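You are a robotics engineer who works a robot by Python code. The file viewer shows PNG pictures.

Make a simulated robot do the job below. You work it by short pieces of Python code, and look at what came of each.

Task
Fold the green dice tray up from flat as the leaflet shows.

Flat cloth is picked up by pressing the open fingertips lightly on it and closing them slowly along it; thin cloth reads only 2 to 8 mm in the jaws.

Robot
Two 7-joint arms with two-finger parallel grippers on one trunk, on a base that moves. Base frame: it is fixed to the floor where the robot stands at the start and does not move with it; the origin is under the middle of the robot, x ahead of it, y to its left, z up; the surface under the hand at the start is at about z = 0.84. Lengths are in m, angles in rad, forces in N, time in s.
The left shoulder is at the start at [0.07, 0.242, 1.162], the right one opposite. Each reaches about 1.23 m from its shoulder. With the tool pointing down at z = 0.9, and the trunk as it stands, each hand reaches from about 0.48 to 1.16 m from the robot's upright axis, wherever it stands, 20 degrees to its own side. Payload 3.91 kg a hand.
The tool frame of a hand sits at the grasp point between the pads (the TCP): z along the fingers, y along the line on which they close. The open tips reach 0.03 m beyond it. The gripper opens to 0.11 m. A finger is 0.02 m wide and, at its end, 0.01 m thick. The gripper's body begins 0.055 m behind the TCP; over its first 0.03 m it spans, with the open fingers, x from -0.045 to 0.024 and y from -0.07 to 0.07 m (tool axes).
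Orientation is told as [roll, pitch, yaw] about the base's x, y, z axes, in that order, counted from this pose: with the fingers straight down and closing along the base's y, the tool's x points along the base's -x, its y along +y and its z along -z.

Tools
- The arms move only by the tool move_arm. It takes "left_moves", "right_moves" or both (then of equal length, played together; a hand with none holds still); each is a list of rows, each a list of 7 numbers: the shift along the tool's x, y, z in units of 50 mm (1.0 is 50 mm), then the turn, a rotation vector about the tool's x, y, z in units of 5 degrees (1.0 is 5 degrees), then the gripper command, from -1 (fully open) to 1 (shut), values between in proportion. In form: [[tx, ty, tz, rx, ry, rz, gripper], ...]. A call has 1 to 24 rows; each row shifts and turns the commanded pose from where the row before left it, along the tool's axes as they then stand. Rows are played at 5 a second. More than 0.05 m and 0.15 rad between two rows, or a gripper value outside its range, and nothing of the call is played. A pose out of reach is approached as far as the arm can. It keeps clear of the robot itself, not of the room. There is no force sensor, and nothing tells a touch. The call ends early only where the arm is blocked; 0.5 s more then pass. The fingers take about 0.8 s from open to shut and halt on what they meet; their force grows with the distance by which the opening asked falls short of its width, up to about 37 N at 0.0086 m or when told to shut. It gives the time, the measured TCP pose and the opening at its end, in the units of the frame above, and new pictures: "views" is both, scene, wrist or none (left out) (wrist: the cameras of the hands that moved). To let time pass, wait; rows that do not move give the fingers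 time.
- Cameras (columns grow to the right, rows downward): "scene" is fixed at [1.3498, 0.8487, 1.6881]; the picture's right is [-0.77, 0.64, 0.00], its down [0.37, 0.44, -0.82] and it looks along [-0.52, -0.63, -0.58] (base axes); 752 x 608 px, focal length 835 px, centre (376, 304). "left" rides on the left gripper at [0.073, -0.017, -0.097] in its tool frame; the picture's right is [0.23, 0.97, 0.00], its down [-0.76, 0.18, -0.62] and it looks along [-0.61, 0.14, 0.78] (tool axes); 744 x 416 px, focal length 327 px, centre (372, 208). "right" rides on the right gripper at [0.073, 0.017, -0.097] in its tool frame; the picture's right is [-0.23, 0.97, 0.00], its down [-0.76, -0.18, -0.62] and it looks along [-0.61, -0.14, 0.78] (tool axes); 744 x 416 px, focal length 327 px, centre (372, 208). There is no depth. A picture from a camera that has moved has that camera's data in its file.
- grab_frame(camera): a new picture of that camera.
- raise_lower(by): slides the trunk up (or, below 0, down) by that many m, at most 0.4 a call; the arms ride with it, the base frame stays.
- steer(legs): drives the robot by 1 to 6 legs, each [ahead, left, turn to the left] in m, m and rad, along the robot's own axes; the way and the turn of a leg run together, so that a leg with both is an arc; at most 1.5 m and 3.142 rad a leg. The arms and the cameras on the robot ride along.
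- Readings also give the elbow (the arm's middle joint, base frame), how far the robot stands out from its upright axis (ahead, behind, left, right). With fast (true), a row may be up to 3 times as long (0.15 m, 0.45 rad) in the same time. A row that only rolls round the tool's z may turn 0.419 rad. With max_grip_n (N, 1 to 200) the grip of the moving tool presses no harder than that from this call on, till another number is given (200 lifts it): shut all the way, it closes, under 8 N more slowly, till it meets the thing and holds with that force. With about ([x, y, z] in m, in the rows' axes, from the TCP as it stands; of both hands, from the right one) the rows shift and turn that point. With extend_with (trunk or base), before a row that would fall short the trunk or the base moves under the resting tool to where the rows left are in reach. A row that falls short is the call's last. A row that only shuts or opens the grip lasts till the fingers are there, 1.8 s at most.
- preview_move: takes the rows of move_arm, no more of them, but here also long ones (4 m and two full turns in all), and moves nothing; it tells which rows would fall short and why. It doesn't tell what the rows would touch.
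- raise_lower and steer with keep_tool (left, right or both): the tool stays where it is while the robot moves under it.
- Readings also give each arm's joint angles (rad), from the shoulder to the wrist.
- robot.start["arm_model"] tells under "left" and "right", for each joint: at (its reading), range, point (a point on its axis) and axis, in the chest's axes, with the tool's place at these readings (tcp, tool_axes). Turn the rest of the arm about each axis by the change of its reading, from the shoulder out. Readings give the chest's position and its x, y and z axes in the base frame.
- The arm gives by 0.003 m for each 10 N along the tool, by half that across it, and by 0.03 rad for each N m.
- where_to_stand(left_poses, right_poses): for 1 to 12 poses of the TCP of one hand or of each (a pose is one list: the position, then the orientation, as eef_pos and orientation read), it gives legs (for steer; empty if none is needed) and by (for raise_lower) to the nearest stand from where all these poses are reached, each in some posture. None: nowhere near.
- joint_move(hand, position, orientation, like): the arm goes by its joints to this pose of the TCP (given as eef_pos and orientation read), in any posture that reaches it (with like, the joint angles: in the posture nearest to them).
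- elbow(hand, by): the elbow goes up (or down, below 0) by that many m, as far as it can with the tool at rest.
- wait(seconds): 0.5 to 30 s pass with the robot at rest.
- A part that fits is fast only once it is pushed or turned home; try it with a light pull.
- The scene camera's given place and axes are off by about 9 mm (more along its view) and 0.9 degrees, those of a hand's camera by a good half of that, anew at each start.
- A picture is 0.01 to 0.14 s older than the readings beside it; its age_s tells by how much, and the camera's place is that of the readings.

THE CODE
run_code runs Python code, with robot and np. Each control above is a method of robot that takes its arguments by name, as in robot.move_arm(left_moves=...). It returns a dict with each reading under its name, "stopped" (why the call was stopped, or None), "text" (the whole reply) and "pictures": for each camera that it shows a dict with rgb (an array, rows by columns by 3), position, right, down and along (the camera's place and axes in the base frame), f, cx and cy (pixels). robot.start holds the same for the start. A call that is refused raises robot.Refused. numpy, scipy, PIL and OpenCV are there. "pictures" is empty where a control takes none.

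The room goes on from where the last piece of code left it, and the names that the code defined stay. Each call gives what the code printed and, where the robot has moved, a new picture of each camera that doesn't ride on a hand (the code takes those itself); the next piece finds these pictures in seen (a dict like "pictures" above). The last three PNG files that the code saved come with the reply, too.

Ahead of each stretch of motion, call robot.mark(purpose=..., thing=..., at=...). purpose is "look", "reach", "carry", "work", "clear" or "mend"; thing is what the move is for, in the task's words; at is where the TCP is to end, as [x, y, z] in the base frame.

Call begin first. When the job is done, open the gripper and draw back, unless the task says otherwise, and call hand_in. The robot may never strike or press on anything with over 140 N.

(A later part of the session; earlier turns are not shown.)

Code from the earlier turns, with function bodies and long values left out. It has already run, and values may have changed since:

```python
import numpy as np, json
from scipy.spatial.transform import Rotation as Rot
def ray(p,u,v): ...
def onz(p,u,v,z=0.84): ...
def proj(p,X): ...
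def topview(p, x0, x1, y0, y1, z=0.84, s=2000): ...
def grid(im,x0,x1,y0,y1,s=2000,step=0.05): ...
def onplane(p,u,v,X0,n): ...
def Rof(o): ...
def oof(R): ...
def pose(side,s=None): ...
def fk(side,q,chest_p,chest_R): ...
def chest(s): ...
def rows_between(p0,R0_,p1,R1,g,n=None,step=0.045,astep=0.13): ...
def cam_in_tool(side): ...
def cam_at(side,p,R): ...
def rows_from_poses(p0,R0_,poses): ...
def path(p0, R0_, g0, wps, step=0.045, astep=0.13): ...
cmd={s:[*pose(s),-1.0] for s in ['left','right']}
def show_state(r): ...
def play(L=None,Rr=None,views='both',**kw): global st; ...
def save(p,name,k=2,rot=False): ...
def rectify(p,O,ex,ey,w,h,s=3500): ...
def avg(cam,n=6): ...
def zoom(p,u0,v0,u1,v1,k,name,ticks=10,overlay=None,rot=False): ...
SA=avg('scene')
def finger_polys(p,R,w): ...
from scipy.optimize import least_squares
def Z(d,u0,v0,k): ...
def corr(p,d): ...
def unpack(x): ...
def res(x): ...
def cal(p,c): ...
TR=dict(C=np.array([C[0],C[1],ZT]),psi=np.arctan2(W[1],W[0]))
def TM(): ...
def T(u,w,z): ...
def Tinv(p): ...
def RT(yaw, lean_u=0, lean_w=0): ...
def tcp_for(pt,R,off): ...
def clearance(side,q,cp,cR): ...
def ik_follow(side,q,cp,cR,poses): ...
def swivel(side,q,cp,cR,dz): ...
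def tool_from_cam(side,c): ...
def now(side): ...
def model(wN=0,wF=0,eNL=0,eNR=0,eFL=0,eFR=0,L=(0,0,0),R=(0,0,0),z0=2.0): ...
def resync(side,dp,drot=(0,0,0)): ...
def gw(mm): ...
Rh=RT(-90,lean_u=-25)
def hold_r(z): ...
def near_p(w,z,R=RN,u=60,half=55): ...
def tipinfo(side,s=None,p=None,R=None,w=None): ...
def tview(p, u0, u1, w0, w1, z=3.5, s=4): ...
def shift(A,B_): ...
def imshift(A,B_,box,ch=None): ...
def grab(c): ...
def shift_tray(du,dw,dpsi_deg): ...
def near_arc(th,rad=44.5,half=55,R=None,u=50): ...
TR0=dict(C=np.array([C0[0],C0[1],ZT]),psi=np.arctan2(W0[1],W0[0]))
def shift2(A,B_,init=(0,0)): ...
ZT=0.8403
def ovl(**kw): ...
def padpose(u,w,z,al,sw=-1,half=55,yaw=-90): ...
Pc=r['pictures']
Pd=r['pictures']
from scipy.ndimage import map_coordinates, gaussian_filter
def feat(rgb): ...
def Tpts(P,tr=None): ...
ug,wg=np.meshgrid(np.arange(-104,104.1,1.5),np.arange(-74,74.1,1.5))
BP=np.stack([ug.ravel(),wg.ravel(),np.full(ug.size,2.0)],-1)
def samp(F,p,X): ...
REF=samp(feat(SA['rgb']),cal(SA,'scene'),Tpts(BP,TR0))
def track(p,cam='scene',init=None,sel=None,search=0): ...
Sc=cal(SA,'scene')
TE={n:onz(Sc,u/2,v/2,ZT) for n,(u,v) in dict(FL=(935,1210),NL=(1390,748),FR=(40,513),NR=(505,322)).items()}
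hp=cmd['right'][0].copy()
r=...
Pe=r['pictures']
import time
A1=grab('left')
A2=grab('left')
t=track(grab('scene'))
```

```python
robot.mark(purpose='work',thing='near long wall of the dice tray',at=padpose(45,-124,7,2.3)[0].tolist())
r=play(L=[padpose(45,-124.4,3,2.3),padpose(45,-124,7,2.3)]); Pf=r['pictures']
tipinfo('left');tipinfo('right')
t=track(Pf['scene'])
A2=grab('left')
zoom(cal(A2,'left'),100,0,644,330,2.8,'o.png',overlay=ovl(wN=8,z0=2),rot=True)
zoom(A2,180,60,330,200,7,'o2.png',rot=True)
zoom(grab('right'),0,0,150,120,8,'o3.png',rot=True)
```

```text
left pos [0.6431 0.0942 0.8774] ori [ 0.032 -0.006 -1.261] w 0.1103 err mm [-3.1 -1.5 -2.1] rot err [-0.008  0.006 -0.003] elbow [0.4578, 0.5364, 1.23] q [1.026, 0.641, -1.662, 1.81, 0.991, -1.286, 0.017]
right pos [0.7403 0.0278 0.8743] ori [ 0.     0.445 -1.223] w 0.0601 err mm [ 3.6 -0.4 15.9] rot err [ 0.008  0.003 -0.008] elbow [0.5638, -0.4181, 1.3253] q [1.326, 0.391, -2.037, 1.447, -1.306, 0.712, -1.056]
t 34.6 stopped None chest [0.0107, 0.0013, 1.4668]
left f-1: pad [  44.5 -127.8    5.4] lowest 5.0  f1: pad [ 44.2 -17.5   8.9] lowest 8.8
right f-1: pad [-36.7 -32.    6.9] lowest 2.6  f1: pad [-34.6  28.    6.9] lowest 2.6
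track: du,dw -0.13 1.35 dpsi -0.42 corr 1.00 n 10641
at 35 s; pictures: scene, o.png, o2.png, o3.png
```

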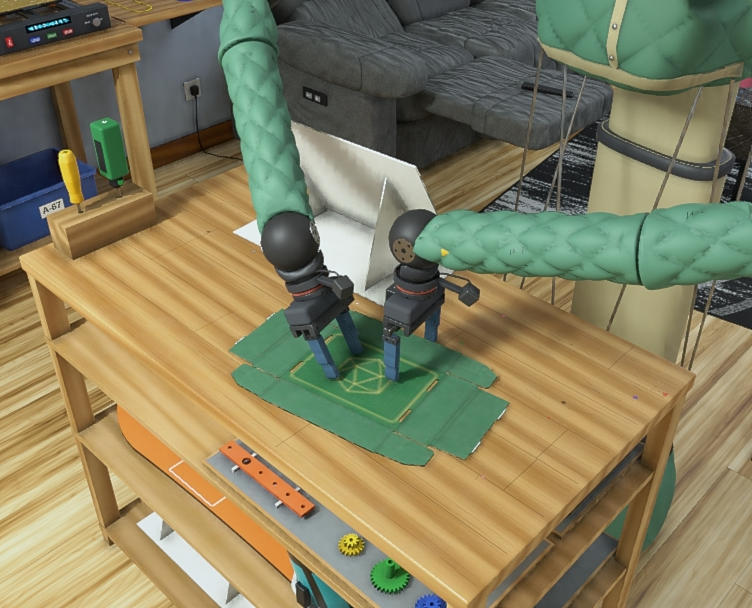

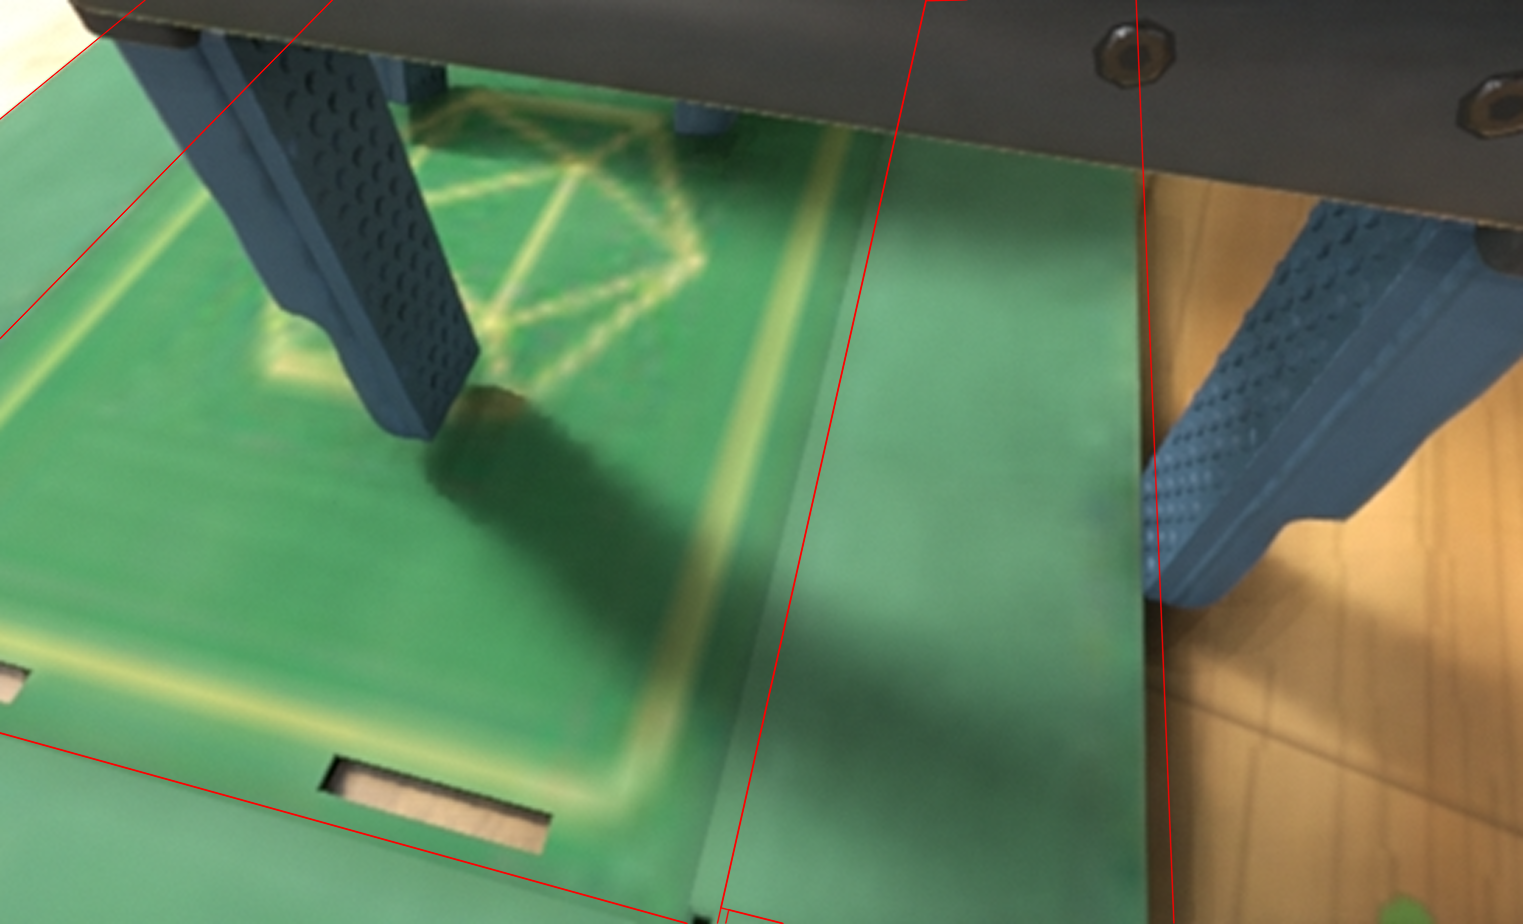

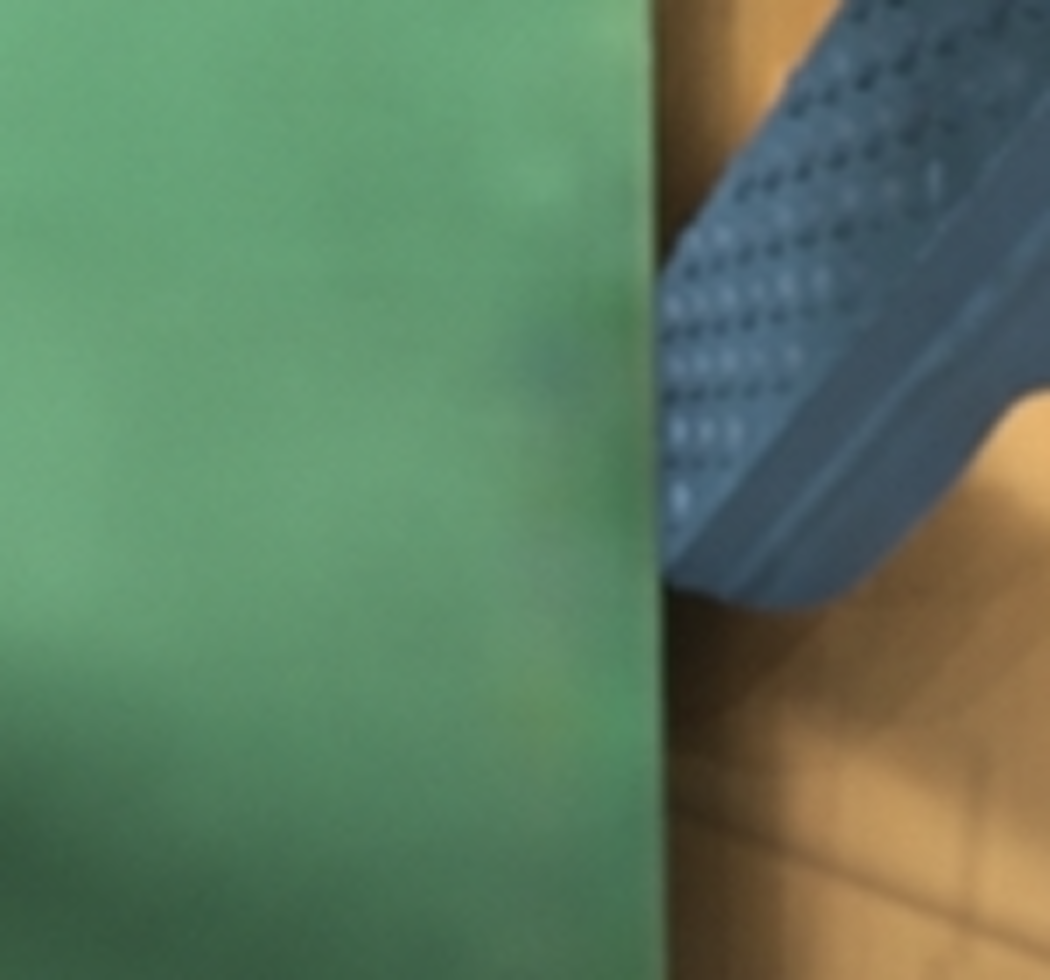

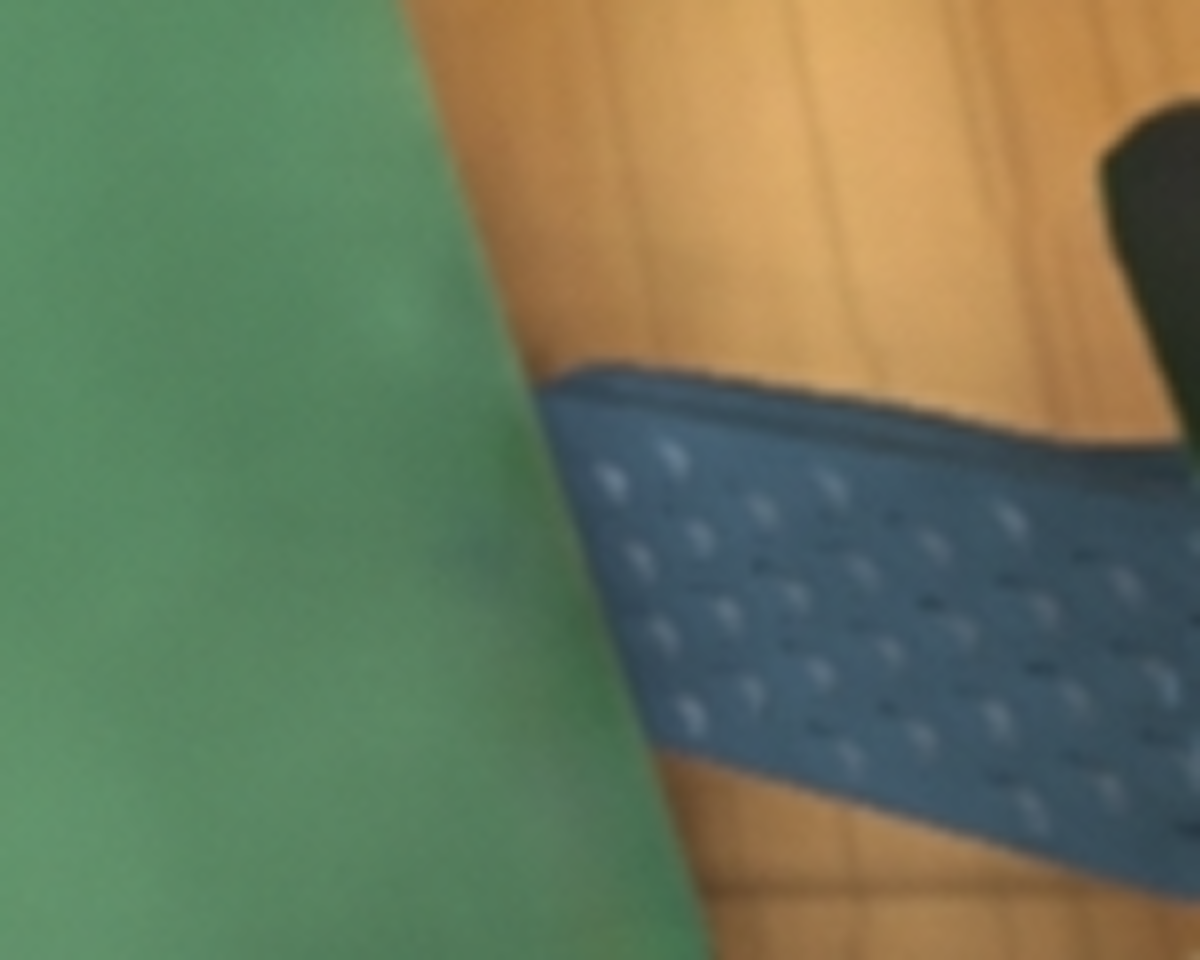

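```python
def arcp(th,rad,al=2.3,c=(-75.3,1.5),u=45,sw=-1,half=55):
    t=np.radians(th); return padpose(u,c[0]+sw*rad*np.cos(t),c[1]+rad*np.sin(t),al,sw=sw,half=half)
robot.mark(purpose='work',thing='near long wall of the dice tray',at=arcp(30,47.6)[0].tolist())
r=play(L=[arcp(14,48.4),arcp(22,48.0),arcp(30,47.6)]); Pg=r['pictures']
tipinfo('left');tipinfo('right')
t=track(Pg['scene'])
A2=grab('left')
zoom(cal(A2,'left'),100,0,644,330,2.8,'o.png',overlay=ovl(wN=30,z0=2),rot=True)
zoom(grab('right'),0,0,150,120,8,'o3.png',rot=True)
zoom(cal(Pg['scene'],'scene'),220,260,530,475,4,'o2.png')
```

```text
left pos [0.6544 0.0977 0.8996] ori [ 0.039 -0.006 -1.258] w 0.1103 err mm [ 1.1 -0.3  1.8] rot err [-0.006 -0.001  0.   ] elbow [0.4654, 0.5404, 1.2417] q [1.059, 0.649, -1.662, 1.824, 1.012, -1.297, 0.017]
right pos [0.7406 0.028  0.8743] ori [ 0.001  0.443 -1.223] w 0.0601 err mm [ 3.9 -0.2 15.9] rot err [ 0.007  0.001 -0.008] elbow [0.5638, -0.4181, 1.3253] q [1.328, 0.391, -2.039, 1.45, -1.307, 0.71, -1.054]
t 35.7 stopped None chest [0.0117, 0.0003, 1.468]
left f-1: pad [  44.1 -115.7   27.2] lowest 26.7  f1: pad [44.2 -5.5 31.5] lowest 31.4
right f-1: pad [-36.7 -31.6   6.9] lowest 2.6  f1: pad [-34.6  28.4   6.9] lowest 2.6
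track: du,dw -0.19 1.97 dpsi -0.63 corr 1.00 n 10825
at 36 s; pictures: scene, o.png, o3.png, o2.png
```

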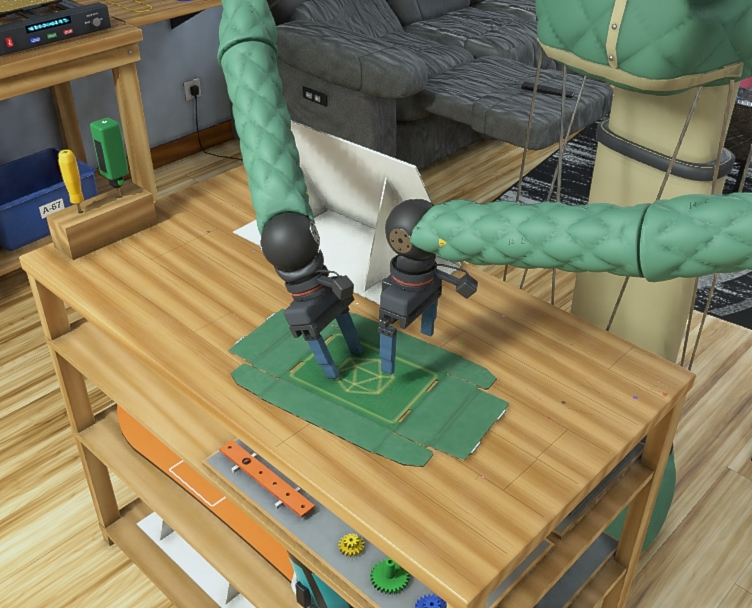

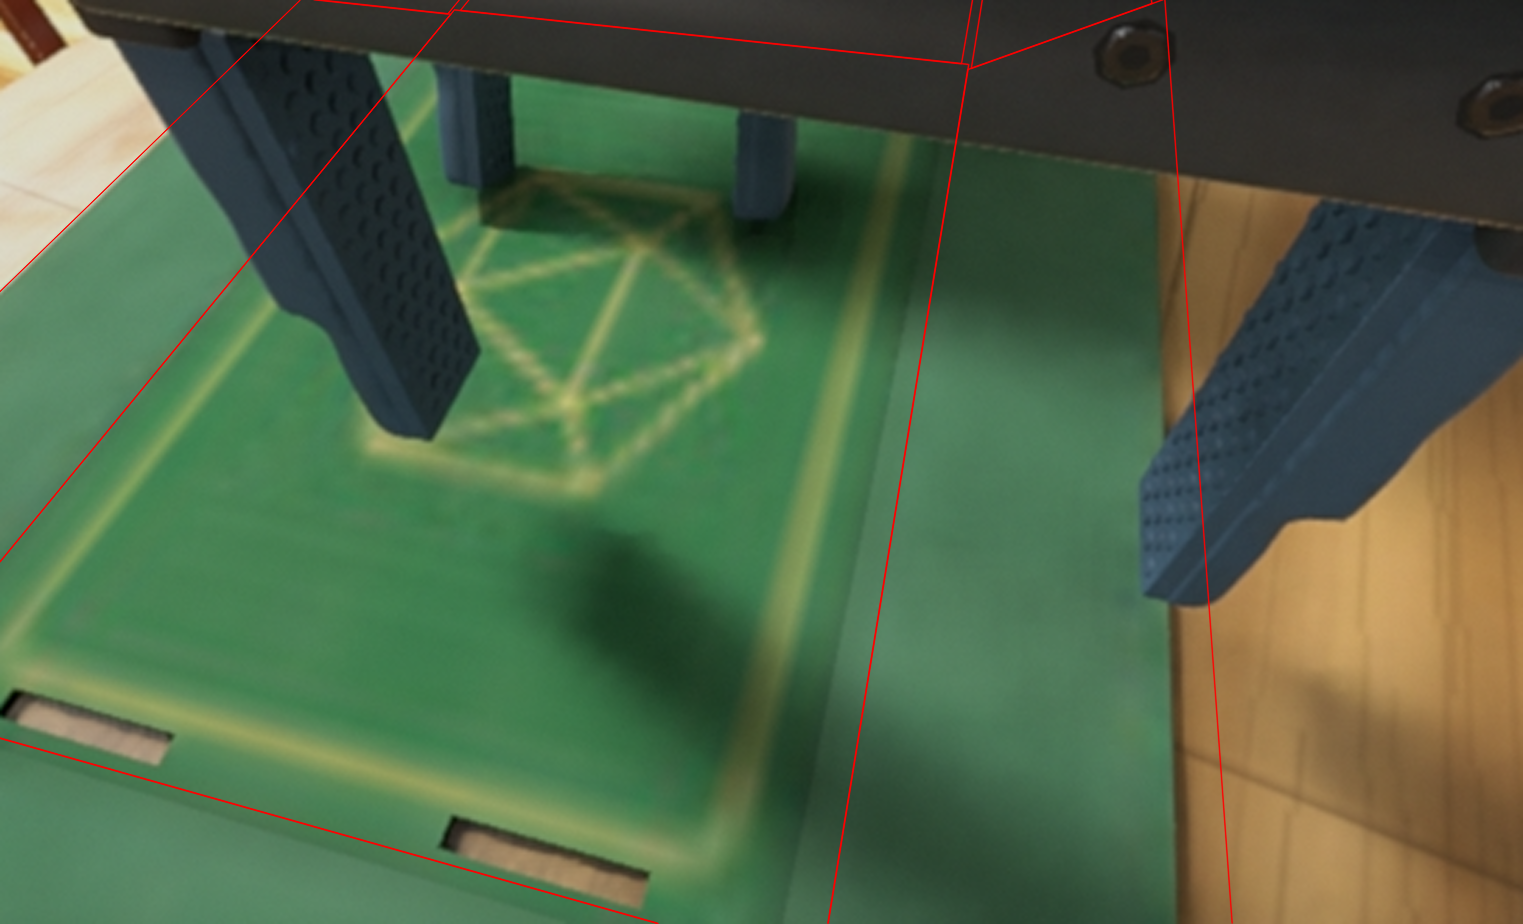

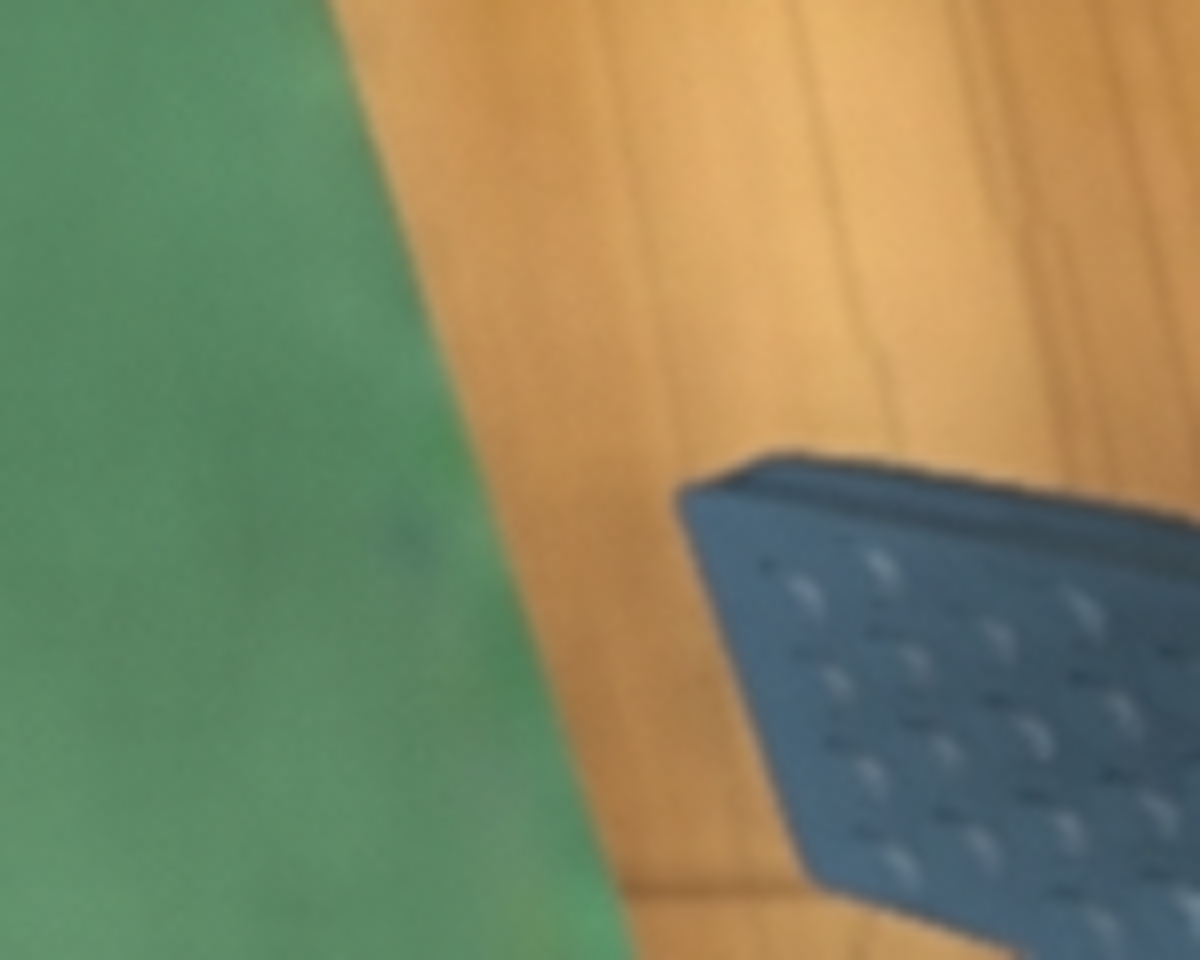

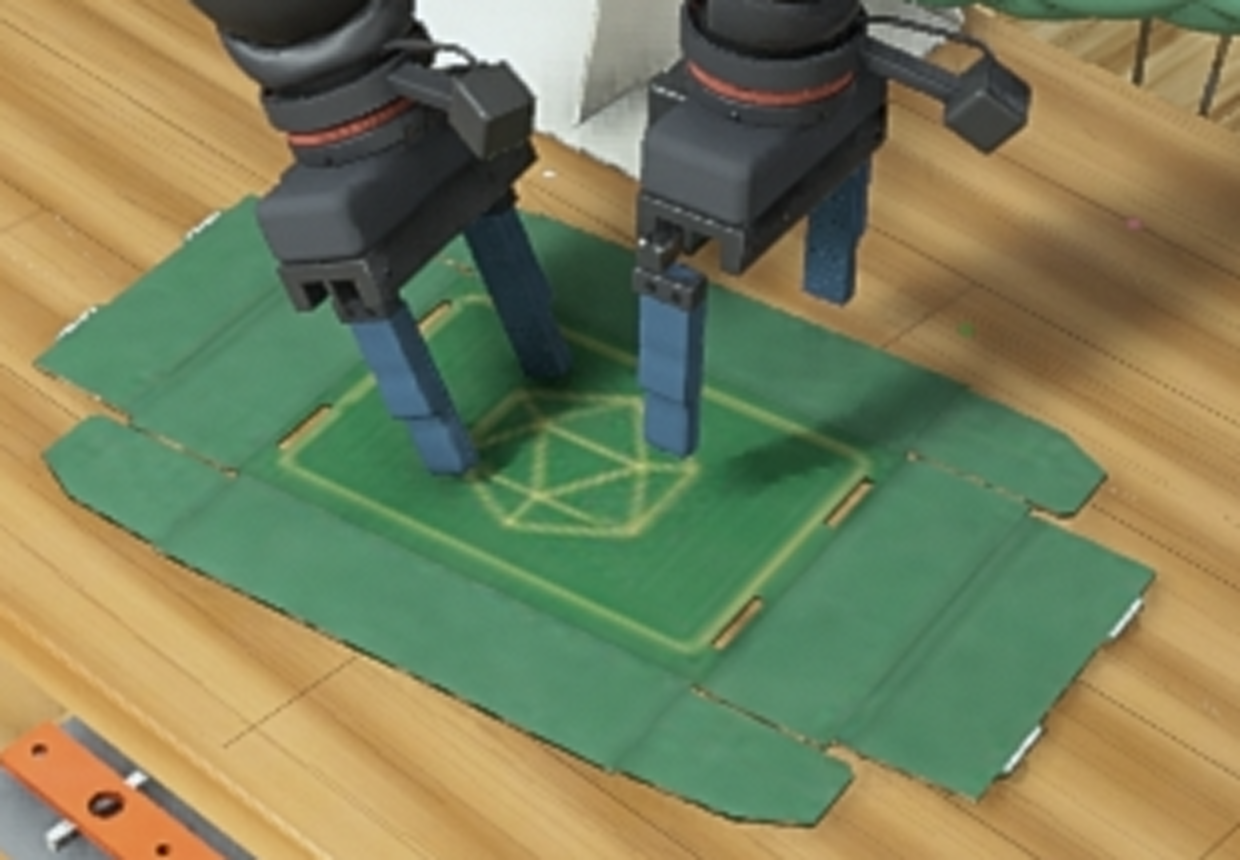

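```python
TR.update(t)
robot.mark(purpose='mend',thing='near long wall of the dice tray',at=padpose(45,-124.5,-2.5,2.6)[0].tolist())
r=play(L=[padpose(45,-130,18,2.6),padpose(45,-134,7,2.6),padpose(45,-133,-1,2.6),padpose(45,-132,-2.8,2.6),padpose(45,-131,-2.8,2.6),padpose(45,-127,-2.6,2.6),padpose(45,-124.5,-2,2.6)]); Ph=r['pictures']
tipinfo('left');tipinfo('right')
t=track(Ph['scene'])
A2=grab('left')
zoom(A2,180,60,330,200,7,'o2.png',rot=True)
zoom(grab('right'),0,0,150,120,8,'o3.png',rot=True)
```

```text
left pos [0.6437 0.0937 0.8709] ori [ 0.026 -0.002 -1.273] w 0.1104 err mm [-4.  -3.1  0.1] rot err [-0.008  0.018 -0.004] elbow [0.459, 0.5319, 1.2293] q [1.028, 0.635, -1.67, 1.796, 0.997, -1.274, 0.0]
right pos [0.7406 0.028  0.8743] ori [ 0.001  0.443 -1.223] w 0.0601 err mm [ 3.9 -0.2 15.9] rot err [ 0.007  0.001 -0.008] elbow [0.5648, -0.4181, 1.3236] q [1.326, 0.389, -2.037, 1.445, -1.306, 0.712, -1.059]
t 37.3 stopped None chest [0.0096, 0.0003, 1.4667]
left f-1: pad [  43.3 -130.1   -0.8] lowest -1.1  f1: pad [ 42.9 -19.7   2. ] lowest 2.0
right f-1: pad [-36.8 -33.2   6.9] lowest 2.6  f1: pad [-34.1  26.8   6.9] lowest 2.6
track: du,dw 0.02 0.00 dpsi -0.00 corr 1.00 n 10556
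at 37 s; pictures: scene, o2.png, o3.png
```

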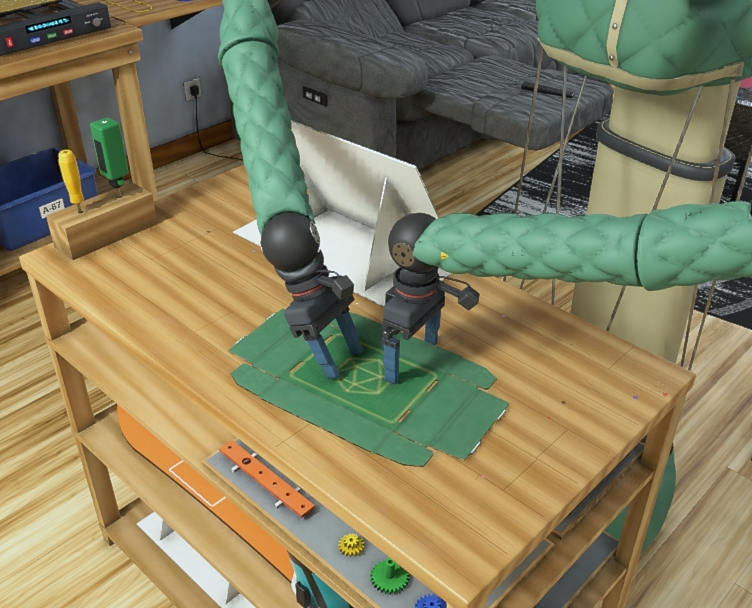

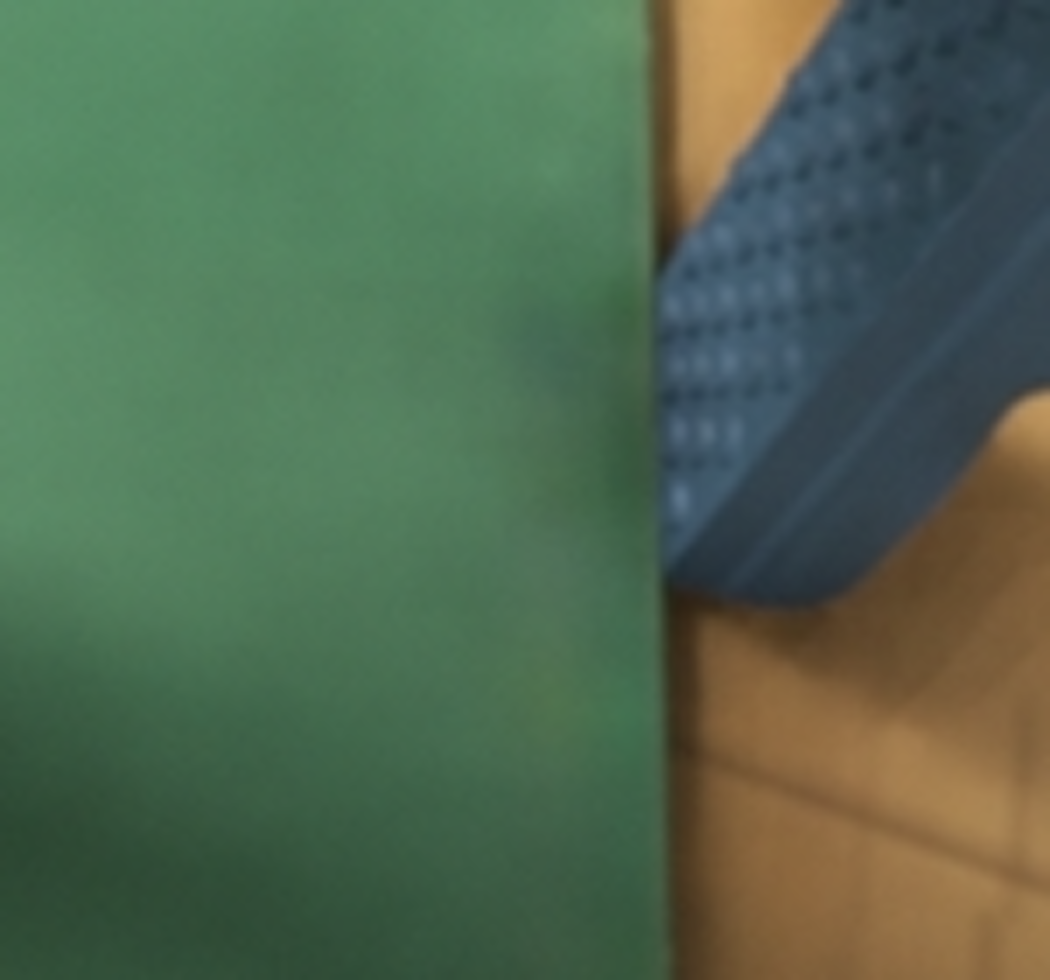

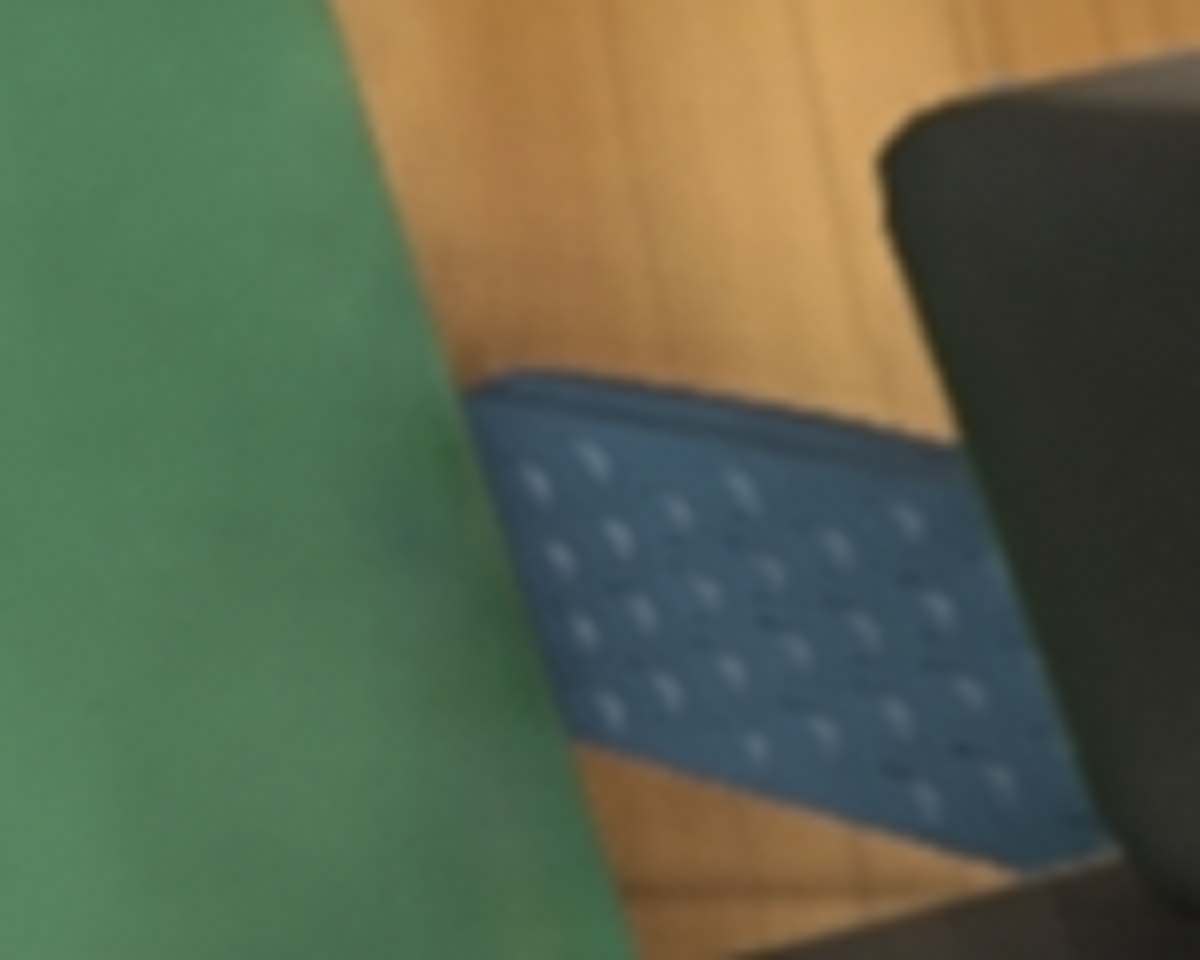

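```python
robot.mark(purpose='work',thing='near long wall of the dice tray',at=arcp(18,45,c=(-77,1.5))[0].tolist())
hp=cmd['right'][0].copy(); Wv=TM()[:,1]
Rh2=Rot.from_rotvec([0,0,np.radians(0.8)]).as_matrix()@Rh
Lp=[padpose(45,-123,-1,2.6),padpose(45.3,-121.7,1,2.6),padpose(45.5,-121.5,5,2.6),padpose(45.7,-121.0,10,2.6),padpose(46,-120.0,15,2.6)]
r=play(L=Lp,Rr=[(hp-Wv*0.0035,Rh2,gw(60)),(hp-Wv*0.007,Rh2,gw(60))]); Pi=r['pictures']
tipinfo('left');tipinfo('right')
t=track(Pi['scene'])
A2=grab('left')
zoom(A2,180,60,330,200,7,'o2.png',rot=True)
zoom(grab('right'),0,0,150,120,8,'o3.png',rot=True)
zoom(cal(Pi['scene'],'scene'),220,260,530,475,4,'o.png')
```

```text
left pos [0.6484 0.0977 0.8862] ori [ 0.033  0.    -1.278] w 0.1104 err mm [-3.3 -1.4 -1.6] rot err [-0.004  0.012 -0.009] elbow [0.461, 0.536, 1.2369] q [1.042, 0.646, -1.663, 1.819, 1.0, -1.293, 0.002]
right pos [0.7378 0.0275 0.8746] ori [ 0.004  0.442 -1.203] w 0.0588 err mm [ 7.8  1.4 16.2] rot err [ 0.007 -0.001 -0.003] elbow [0.564, -0.4183, 1.3291] q [1.33, 0.394, -2.04, 1.459, -1.314, 0.714, -1.065]
t 38.7 stopped None chest [0.0128, 0.0024, 1.4678]
left f-1: pad [  46.1 -124.2   14.1] lowest 13.8  f1: pad [ 45.1 -13.8  17.7] lowest 17.7
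right f-1: pad [-37.  -35.5   7.1] lowest 2.8  f1: pad [-33.2  23.2   7.3] lowest 3.0
track: du,dw -1.16 2.16 dpsi -1.39 corr 1.00 n 10783
at 39 s; pictures: scene, o2.png, o3.png, o.png
```

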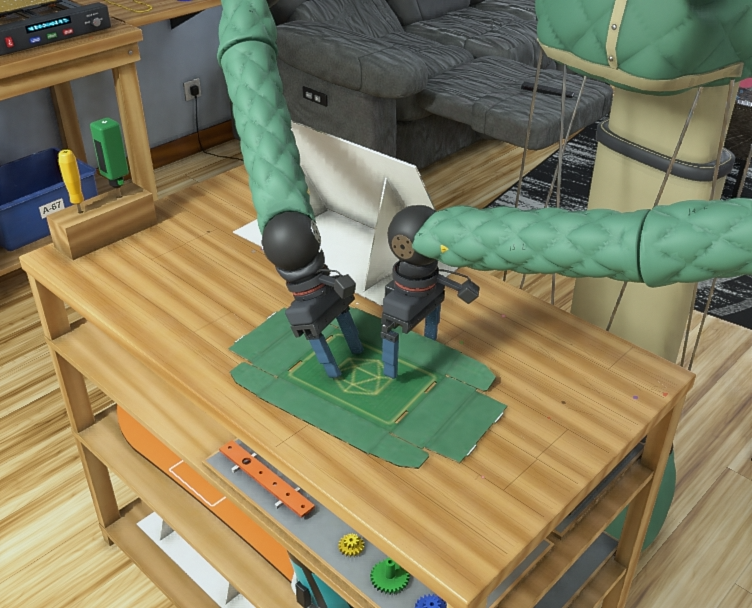

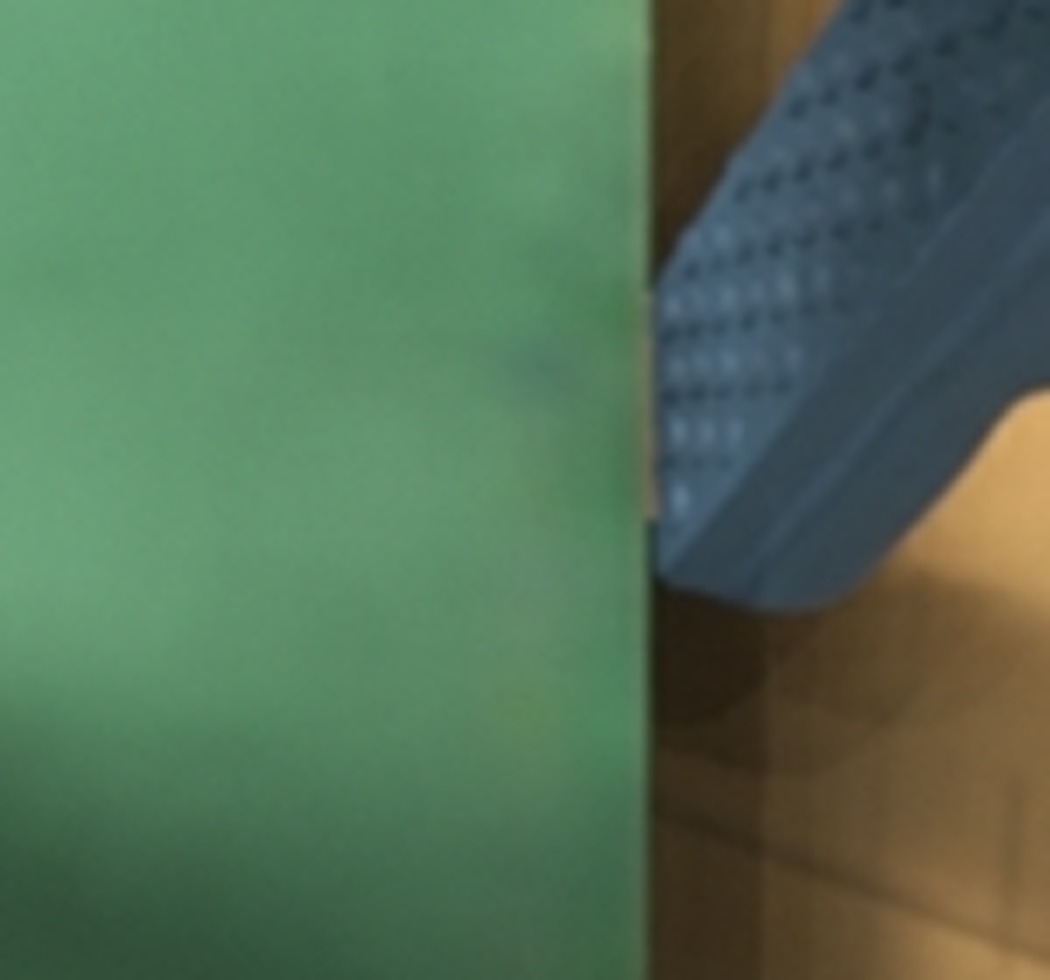

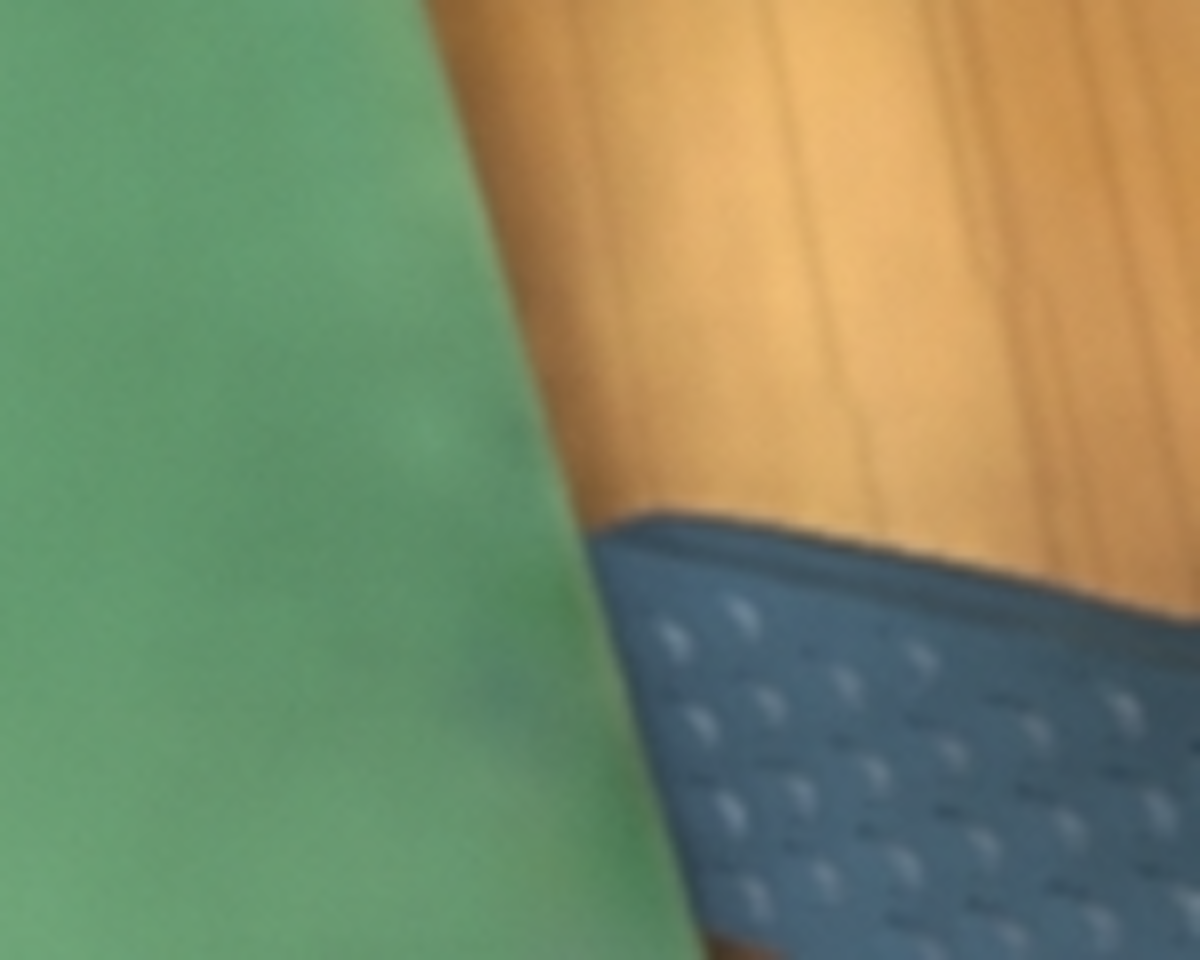

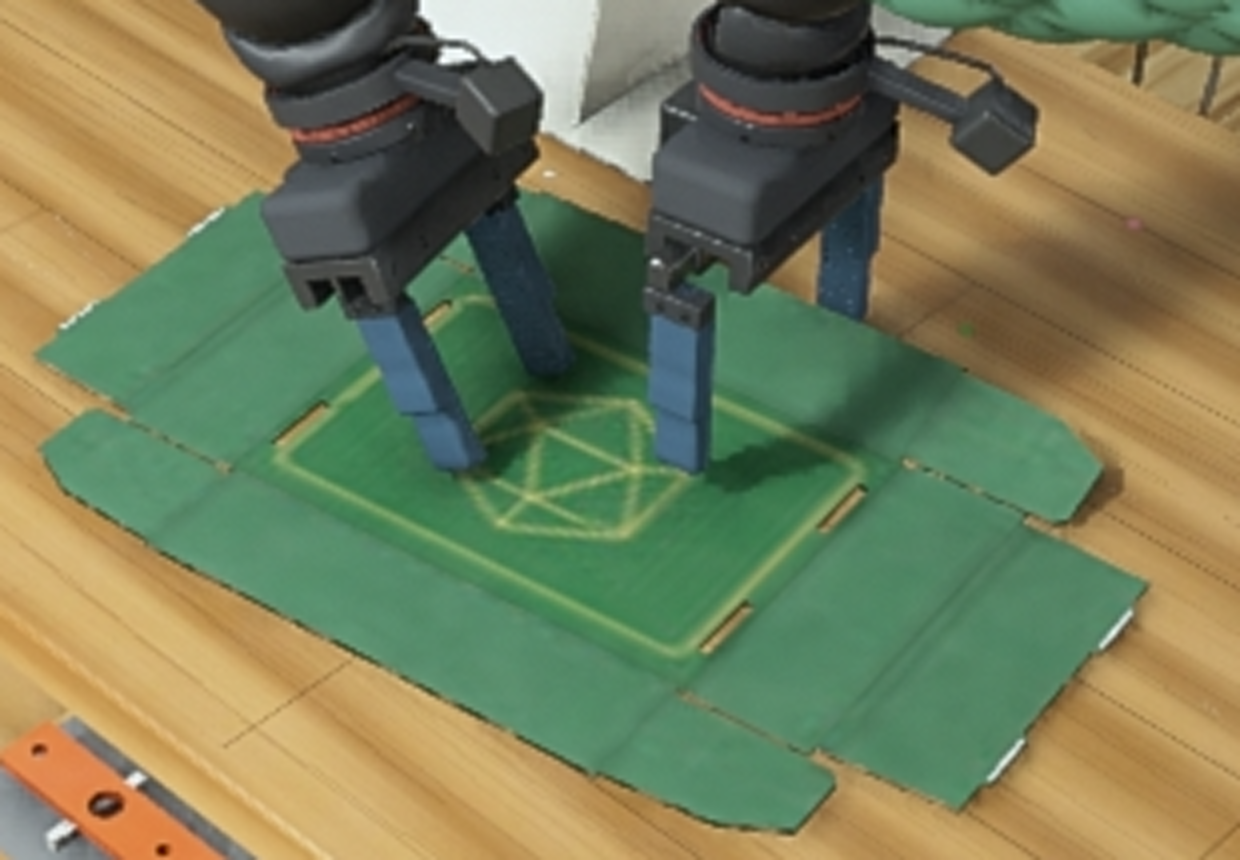

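```python
hp=cmd['right'][0].copy()
c=(-74.3,1.5)
r=play(L=[arcp(18,47.2,2.6,c,u=46.2),arcp(22,46.9,2.6,c,u=46.4),arcp(26,46.7,2.6,c,u=46.6)],Rr=[(hp-Wv*0.002-[0,0,0.004],Rh2,gw(60))]); Pj=r['pictures']
tipinfo('left');tipinfo('right')
t=track(Pj['scene'])
A2=grab('left')
zoom(A2,180,60,330,200,7,'o2.png',rot=True)
zoom(grab('right'),0,0,150,120,8,'o3.png',rot=True)
```

```text
left pos [0.651  0.0974 0.8869] ori [ 0.037 -0.003 -1.275] w 0.1103 err mm [-4.1 -3.4 -7.8] rot err [-0.005  0.007 -0.006] elbow [0.4612, 0.5413, 1.2387] q [1.044, 0.649, -1.66, 1.826, 0.997, -1.295, 0.007]
right pos [0.738  0.0272 0.8749] ori [ 0.003  0.44  -1.202] w 0.0599 err mm [ 9.9  1.7 20.5] rot err [ 0.004 -0.001 -0.002] elbow [0.5632, -0.4225, 1.3284] q [1.333, 0.396, -2.039, 1.466, -1.318, 0.717, -1.061]
t 39.6 stopped stopped in row 2 (right hand): the arm was blocked; the commanded pose is now the measured one chest [0.0153, 0.0013, 1.4674]
time_s: 39.6
left_eef_pos: [0.651, 0.0974, 0.8869]
left_orientation: [0.037, -0.003, -1.275]
left_gripper_width: 0.1103
left_joint angles: [1.044, 0.649, -1.66, 1.826, 0.997, -1.295, 0.007]
left_elbow: [0.4612, 0.5413, 1.2387]
right_eef_pos: [0.738, 0.0272, 0.8749]
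right_orientation: [0.003, 0.44, -1.202]
right_gripper_width: 0.0599
right_joint angles: [1.333, 0.396, -2.039, 1.466, -1.318, 0.717, -1.061]
right_elbow: [0.5632, -0.4225, 1.3284]
left joints allow a turn about the tool's z of: [3.142, -4.014]
right joints allow a turn about the tool's z of: [4.538, -1.92]
trunk travel left (down, up): [-0.913, 0.027]
robot x, y, heading: [-0.0014, 0.0003, -0.003]
stands out: [0.837, 0.27, 0.622, 0.517]
chest position: [0.0153, 0.0013, 1.4674]
chest axes: [[0.9999, -0.0002, -0.0108], [0.0002, 1.0, -0.0006], [0.0108, 0.0006, 0.9999]]
stopped in row 2 (right hand): the arm was blocked; the commanded pose is now the measured one
left f-1: pad [  44.8 -121.6   14.6] lowest 14.2  f1: pad [ 44.2 -11.4  18.7] lowest 18.6
right f-1: pad [-37.5 -36.    7.4] lowest 3.1  f1: pad [-33.6  23.8   7.5] lowest 3.3
track: du,dw -0.76 -0.90 dpsi -1.35 corr 1.00 n 10726
at 40 s; pictures: scene, o2.png, o3.png
```

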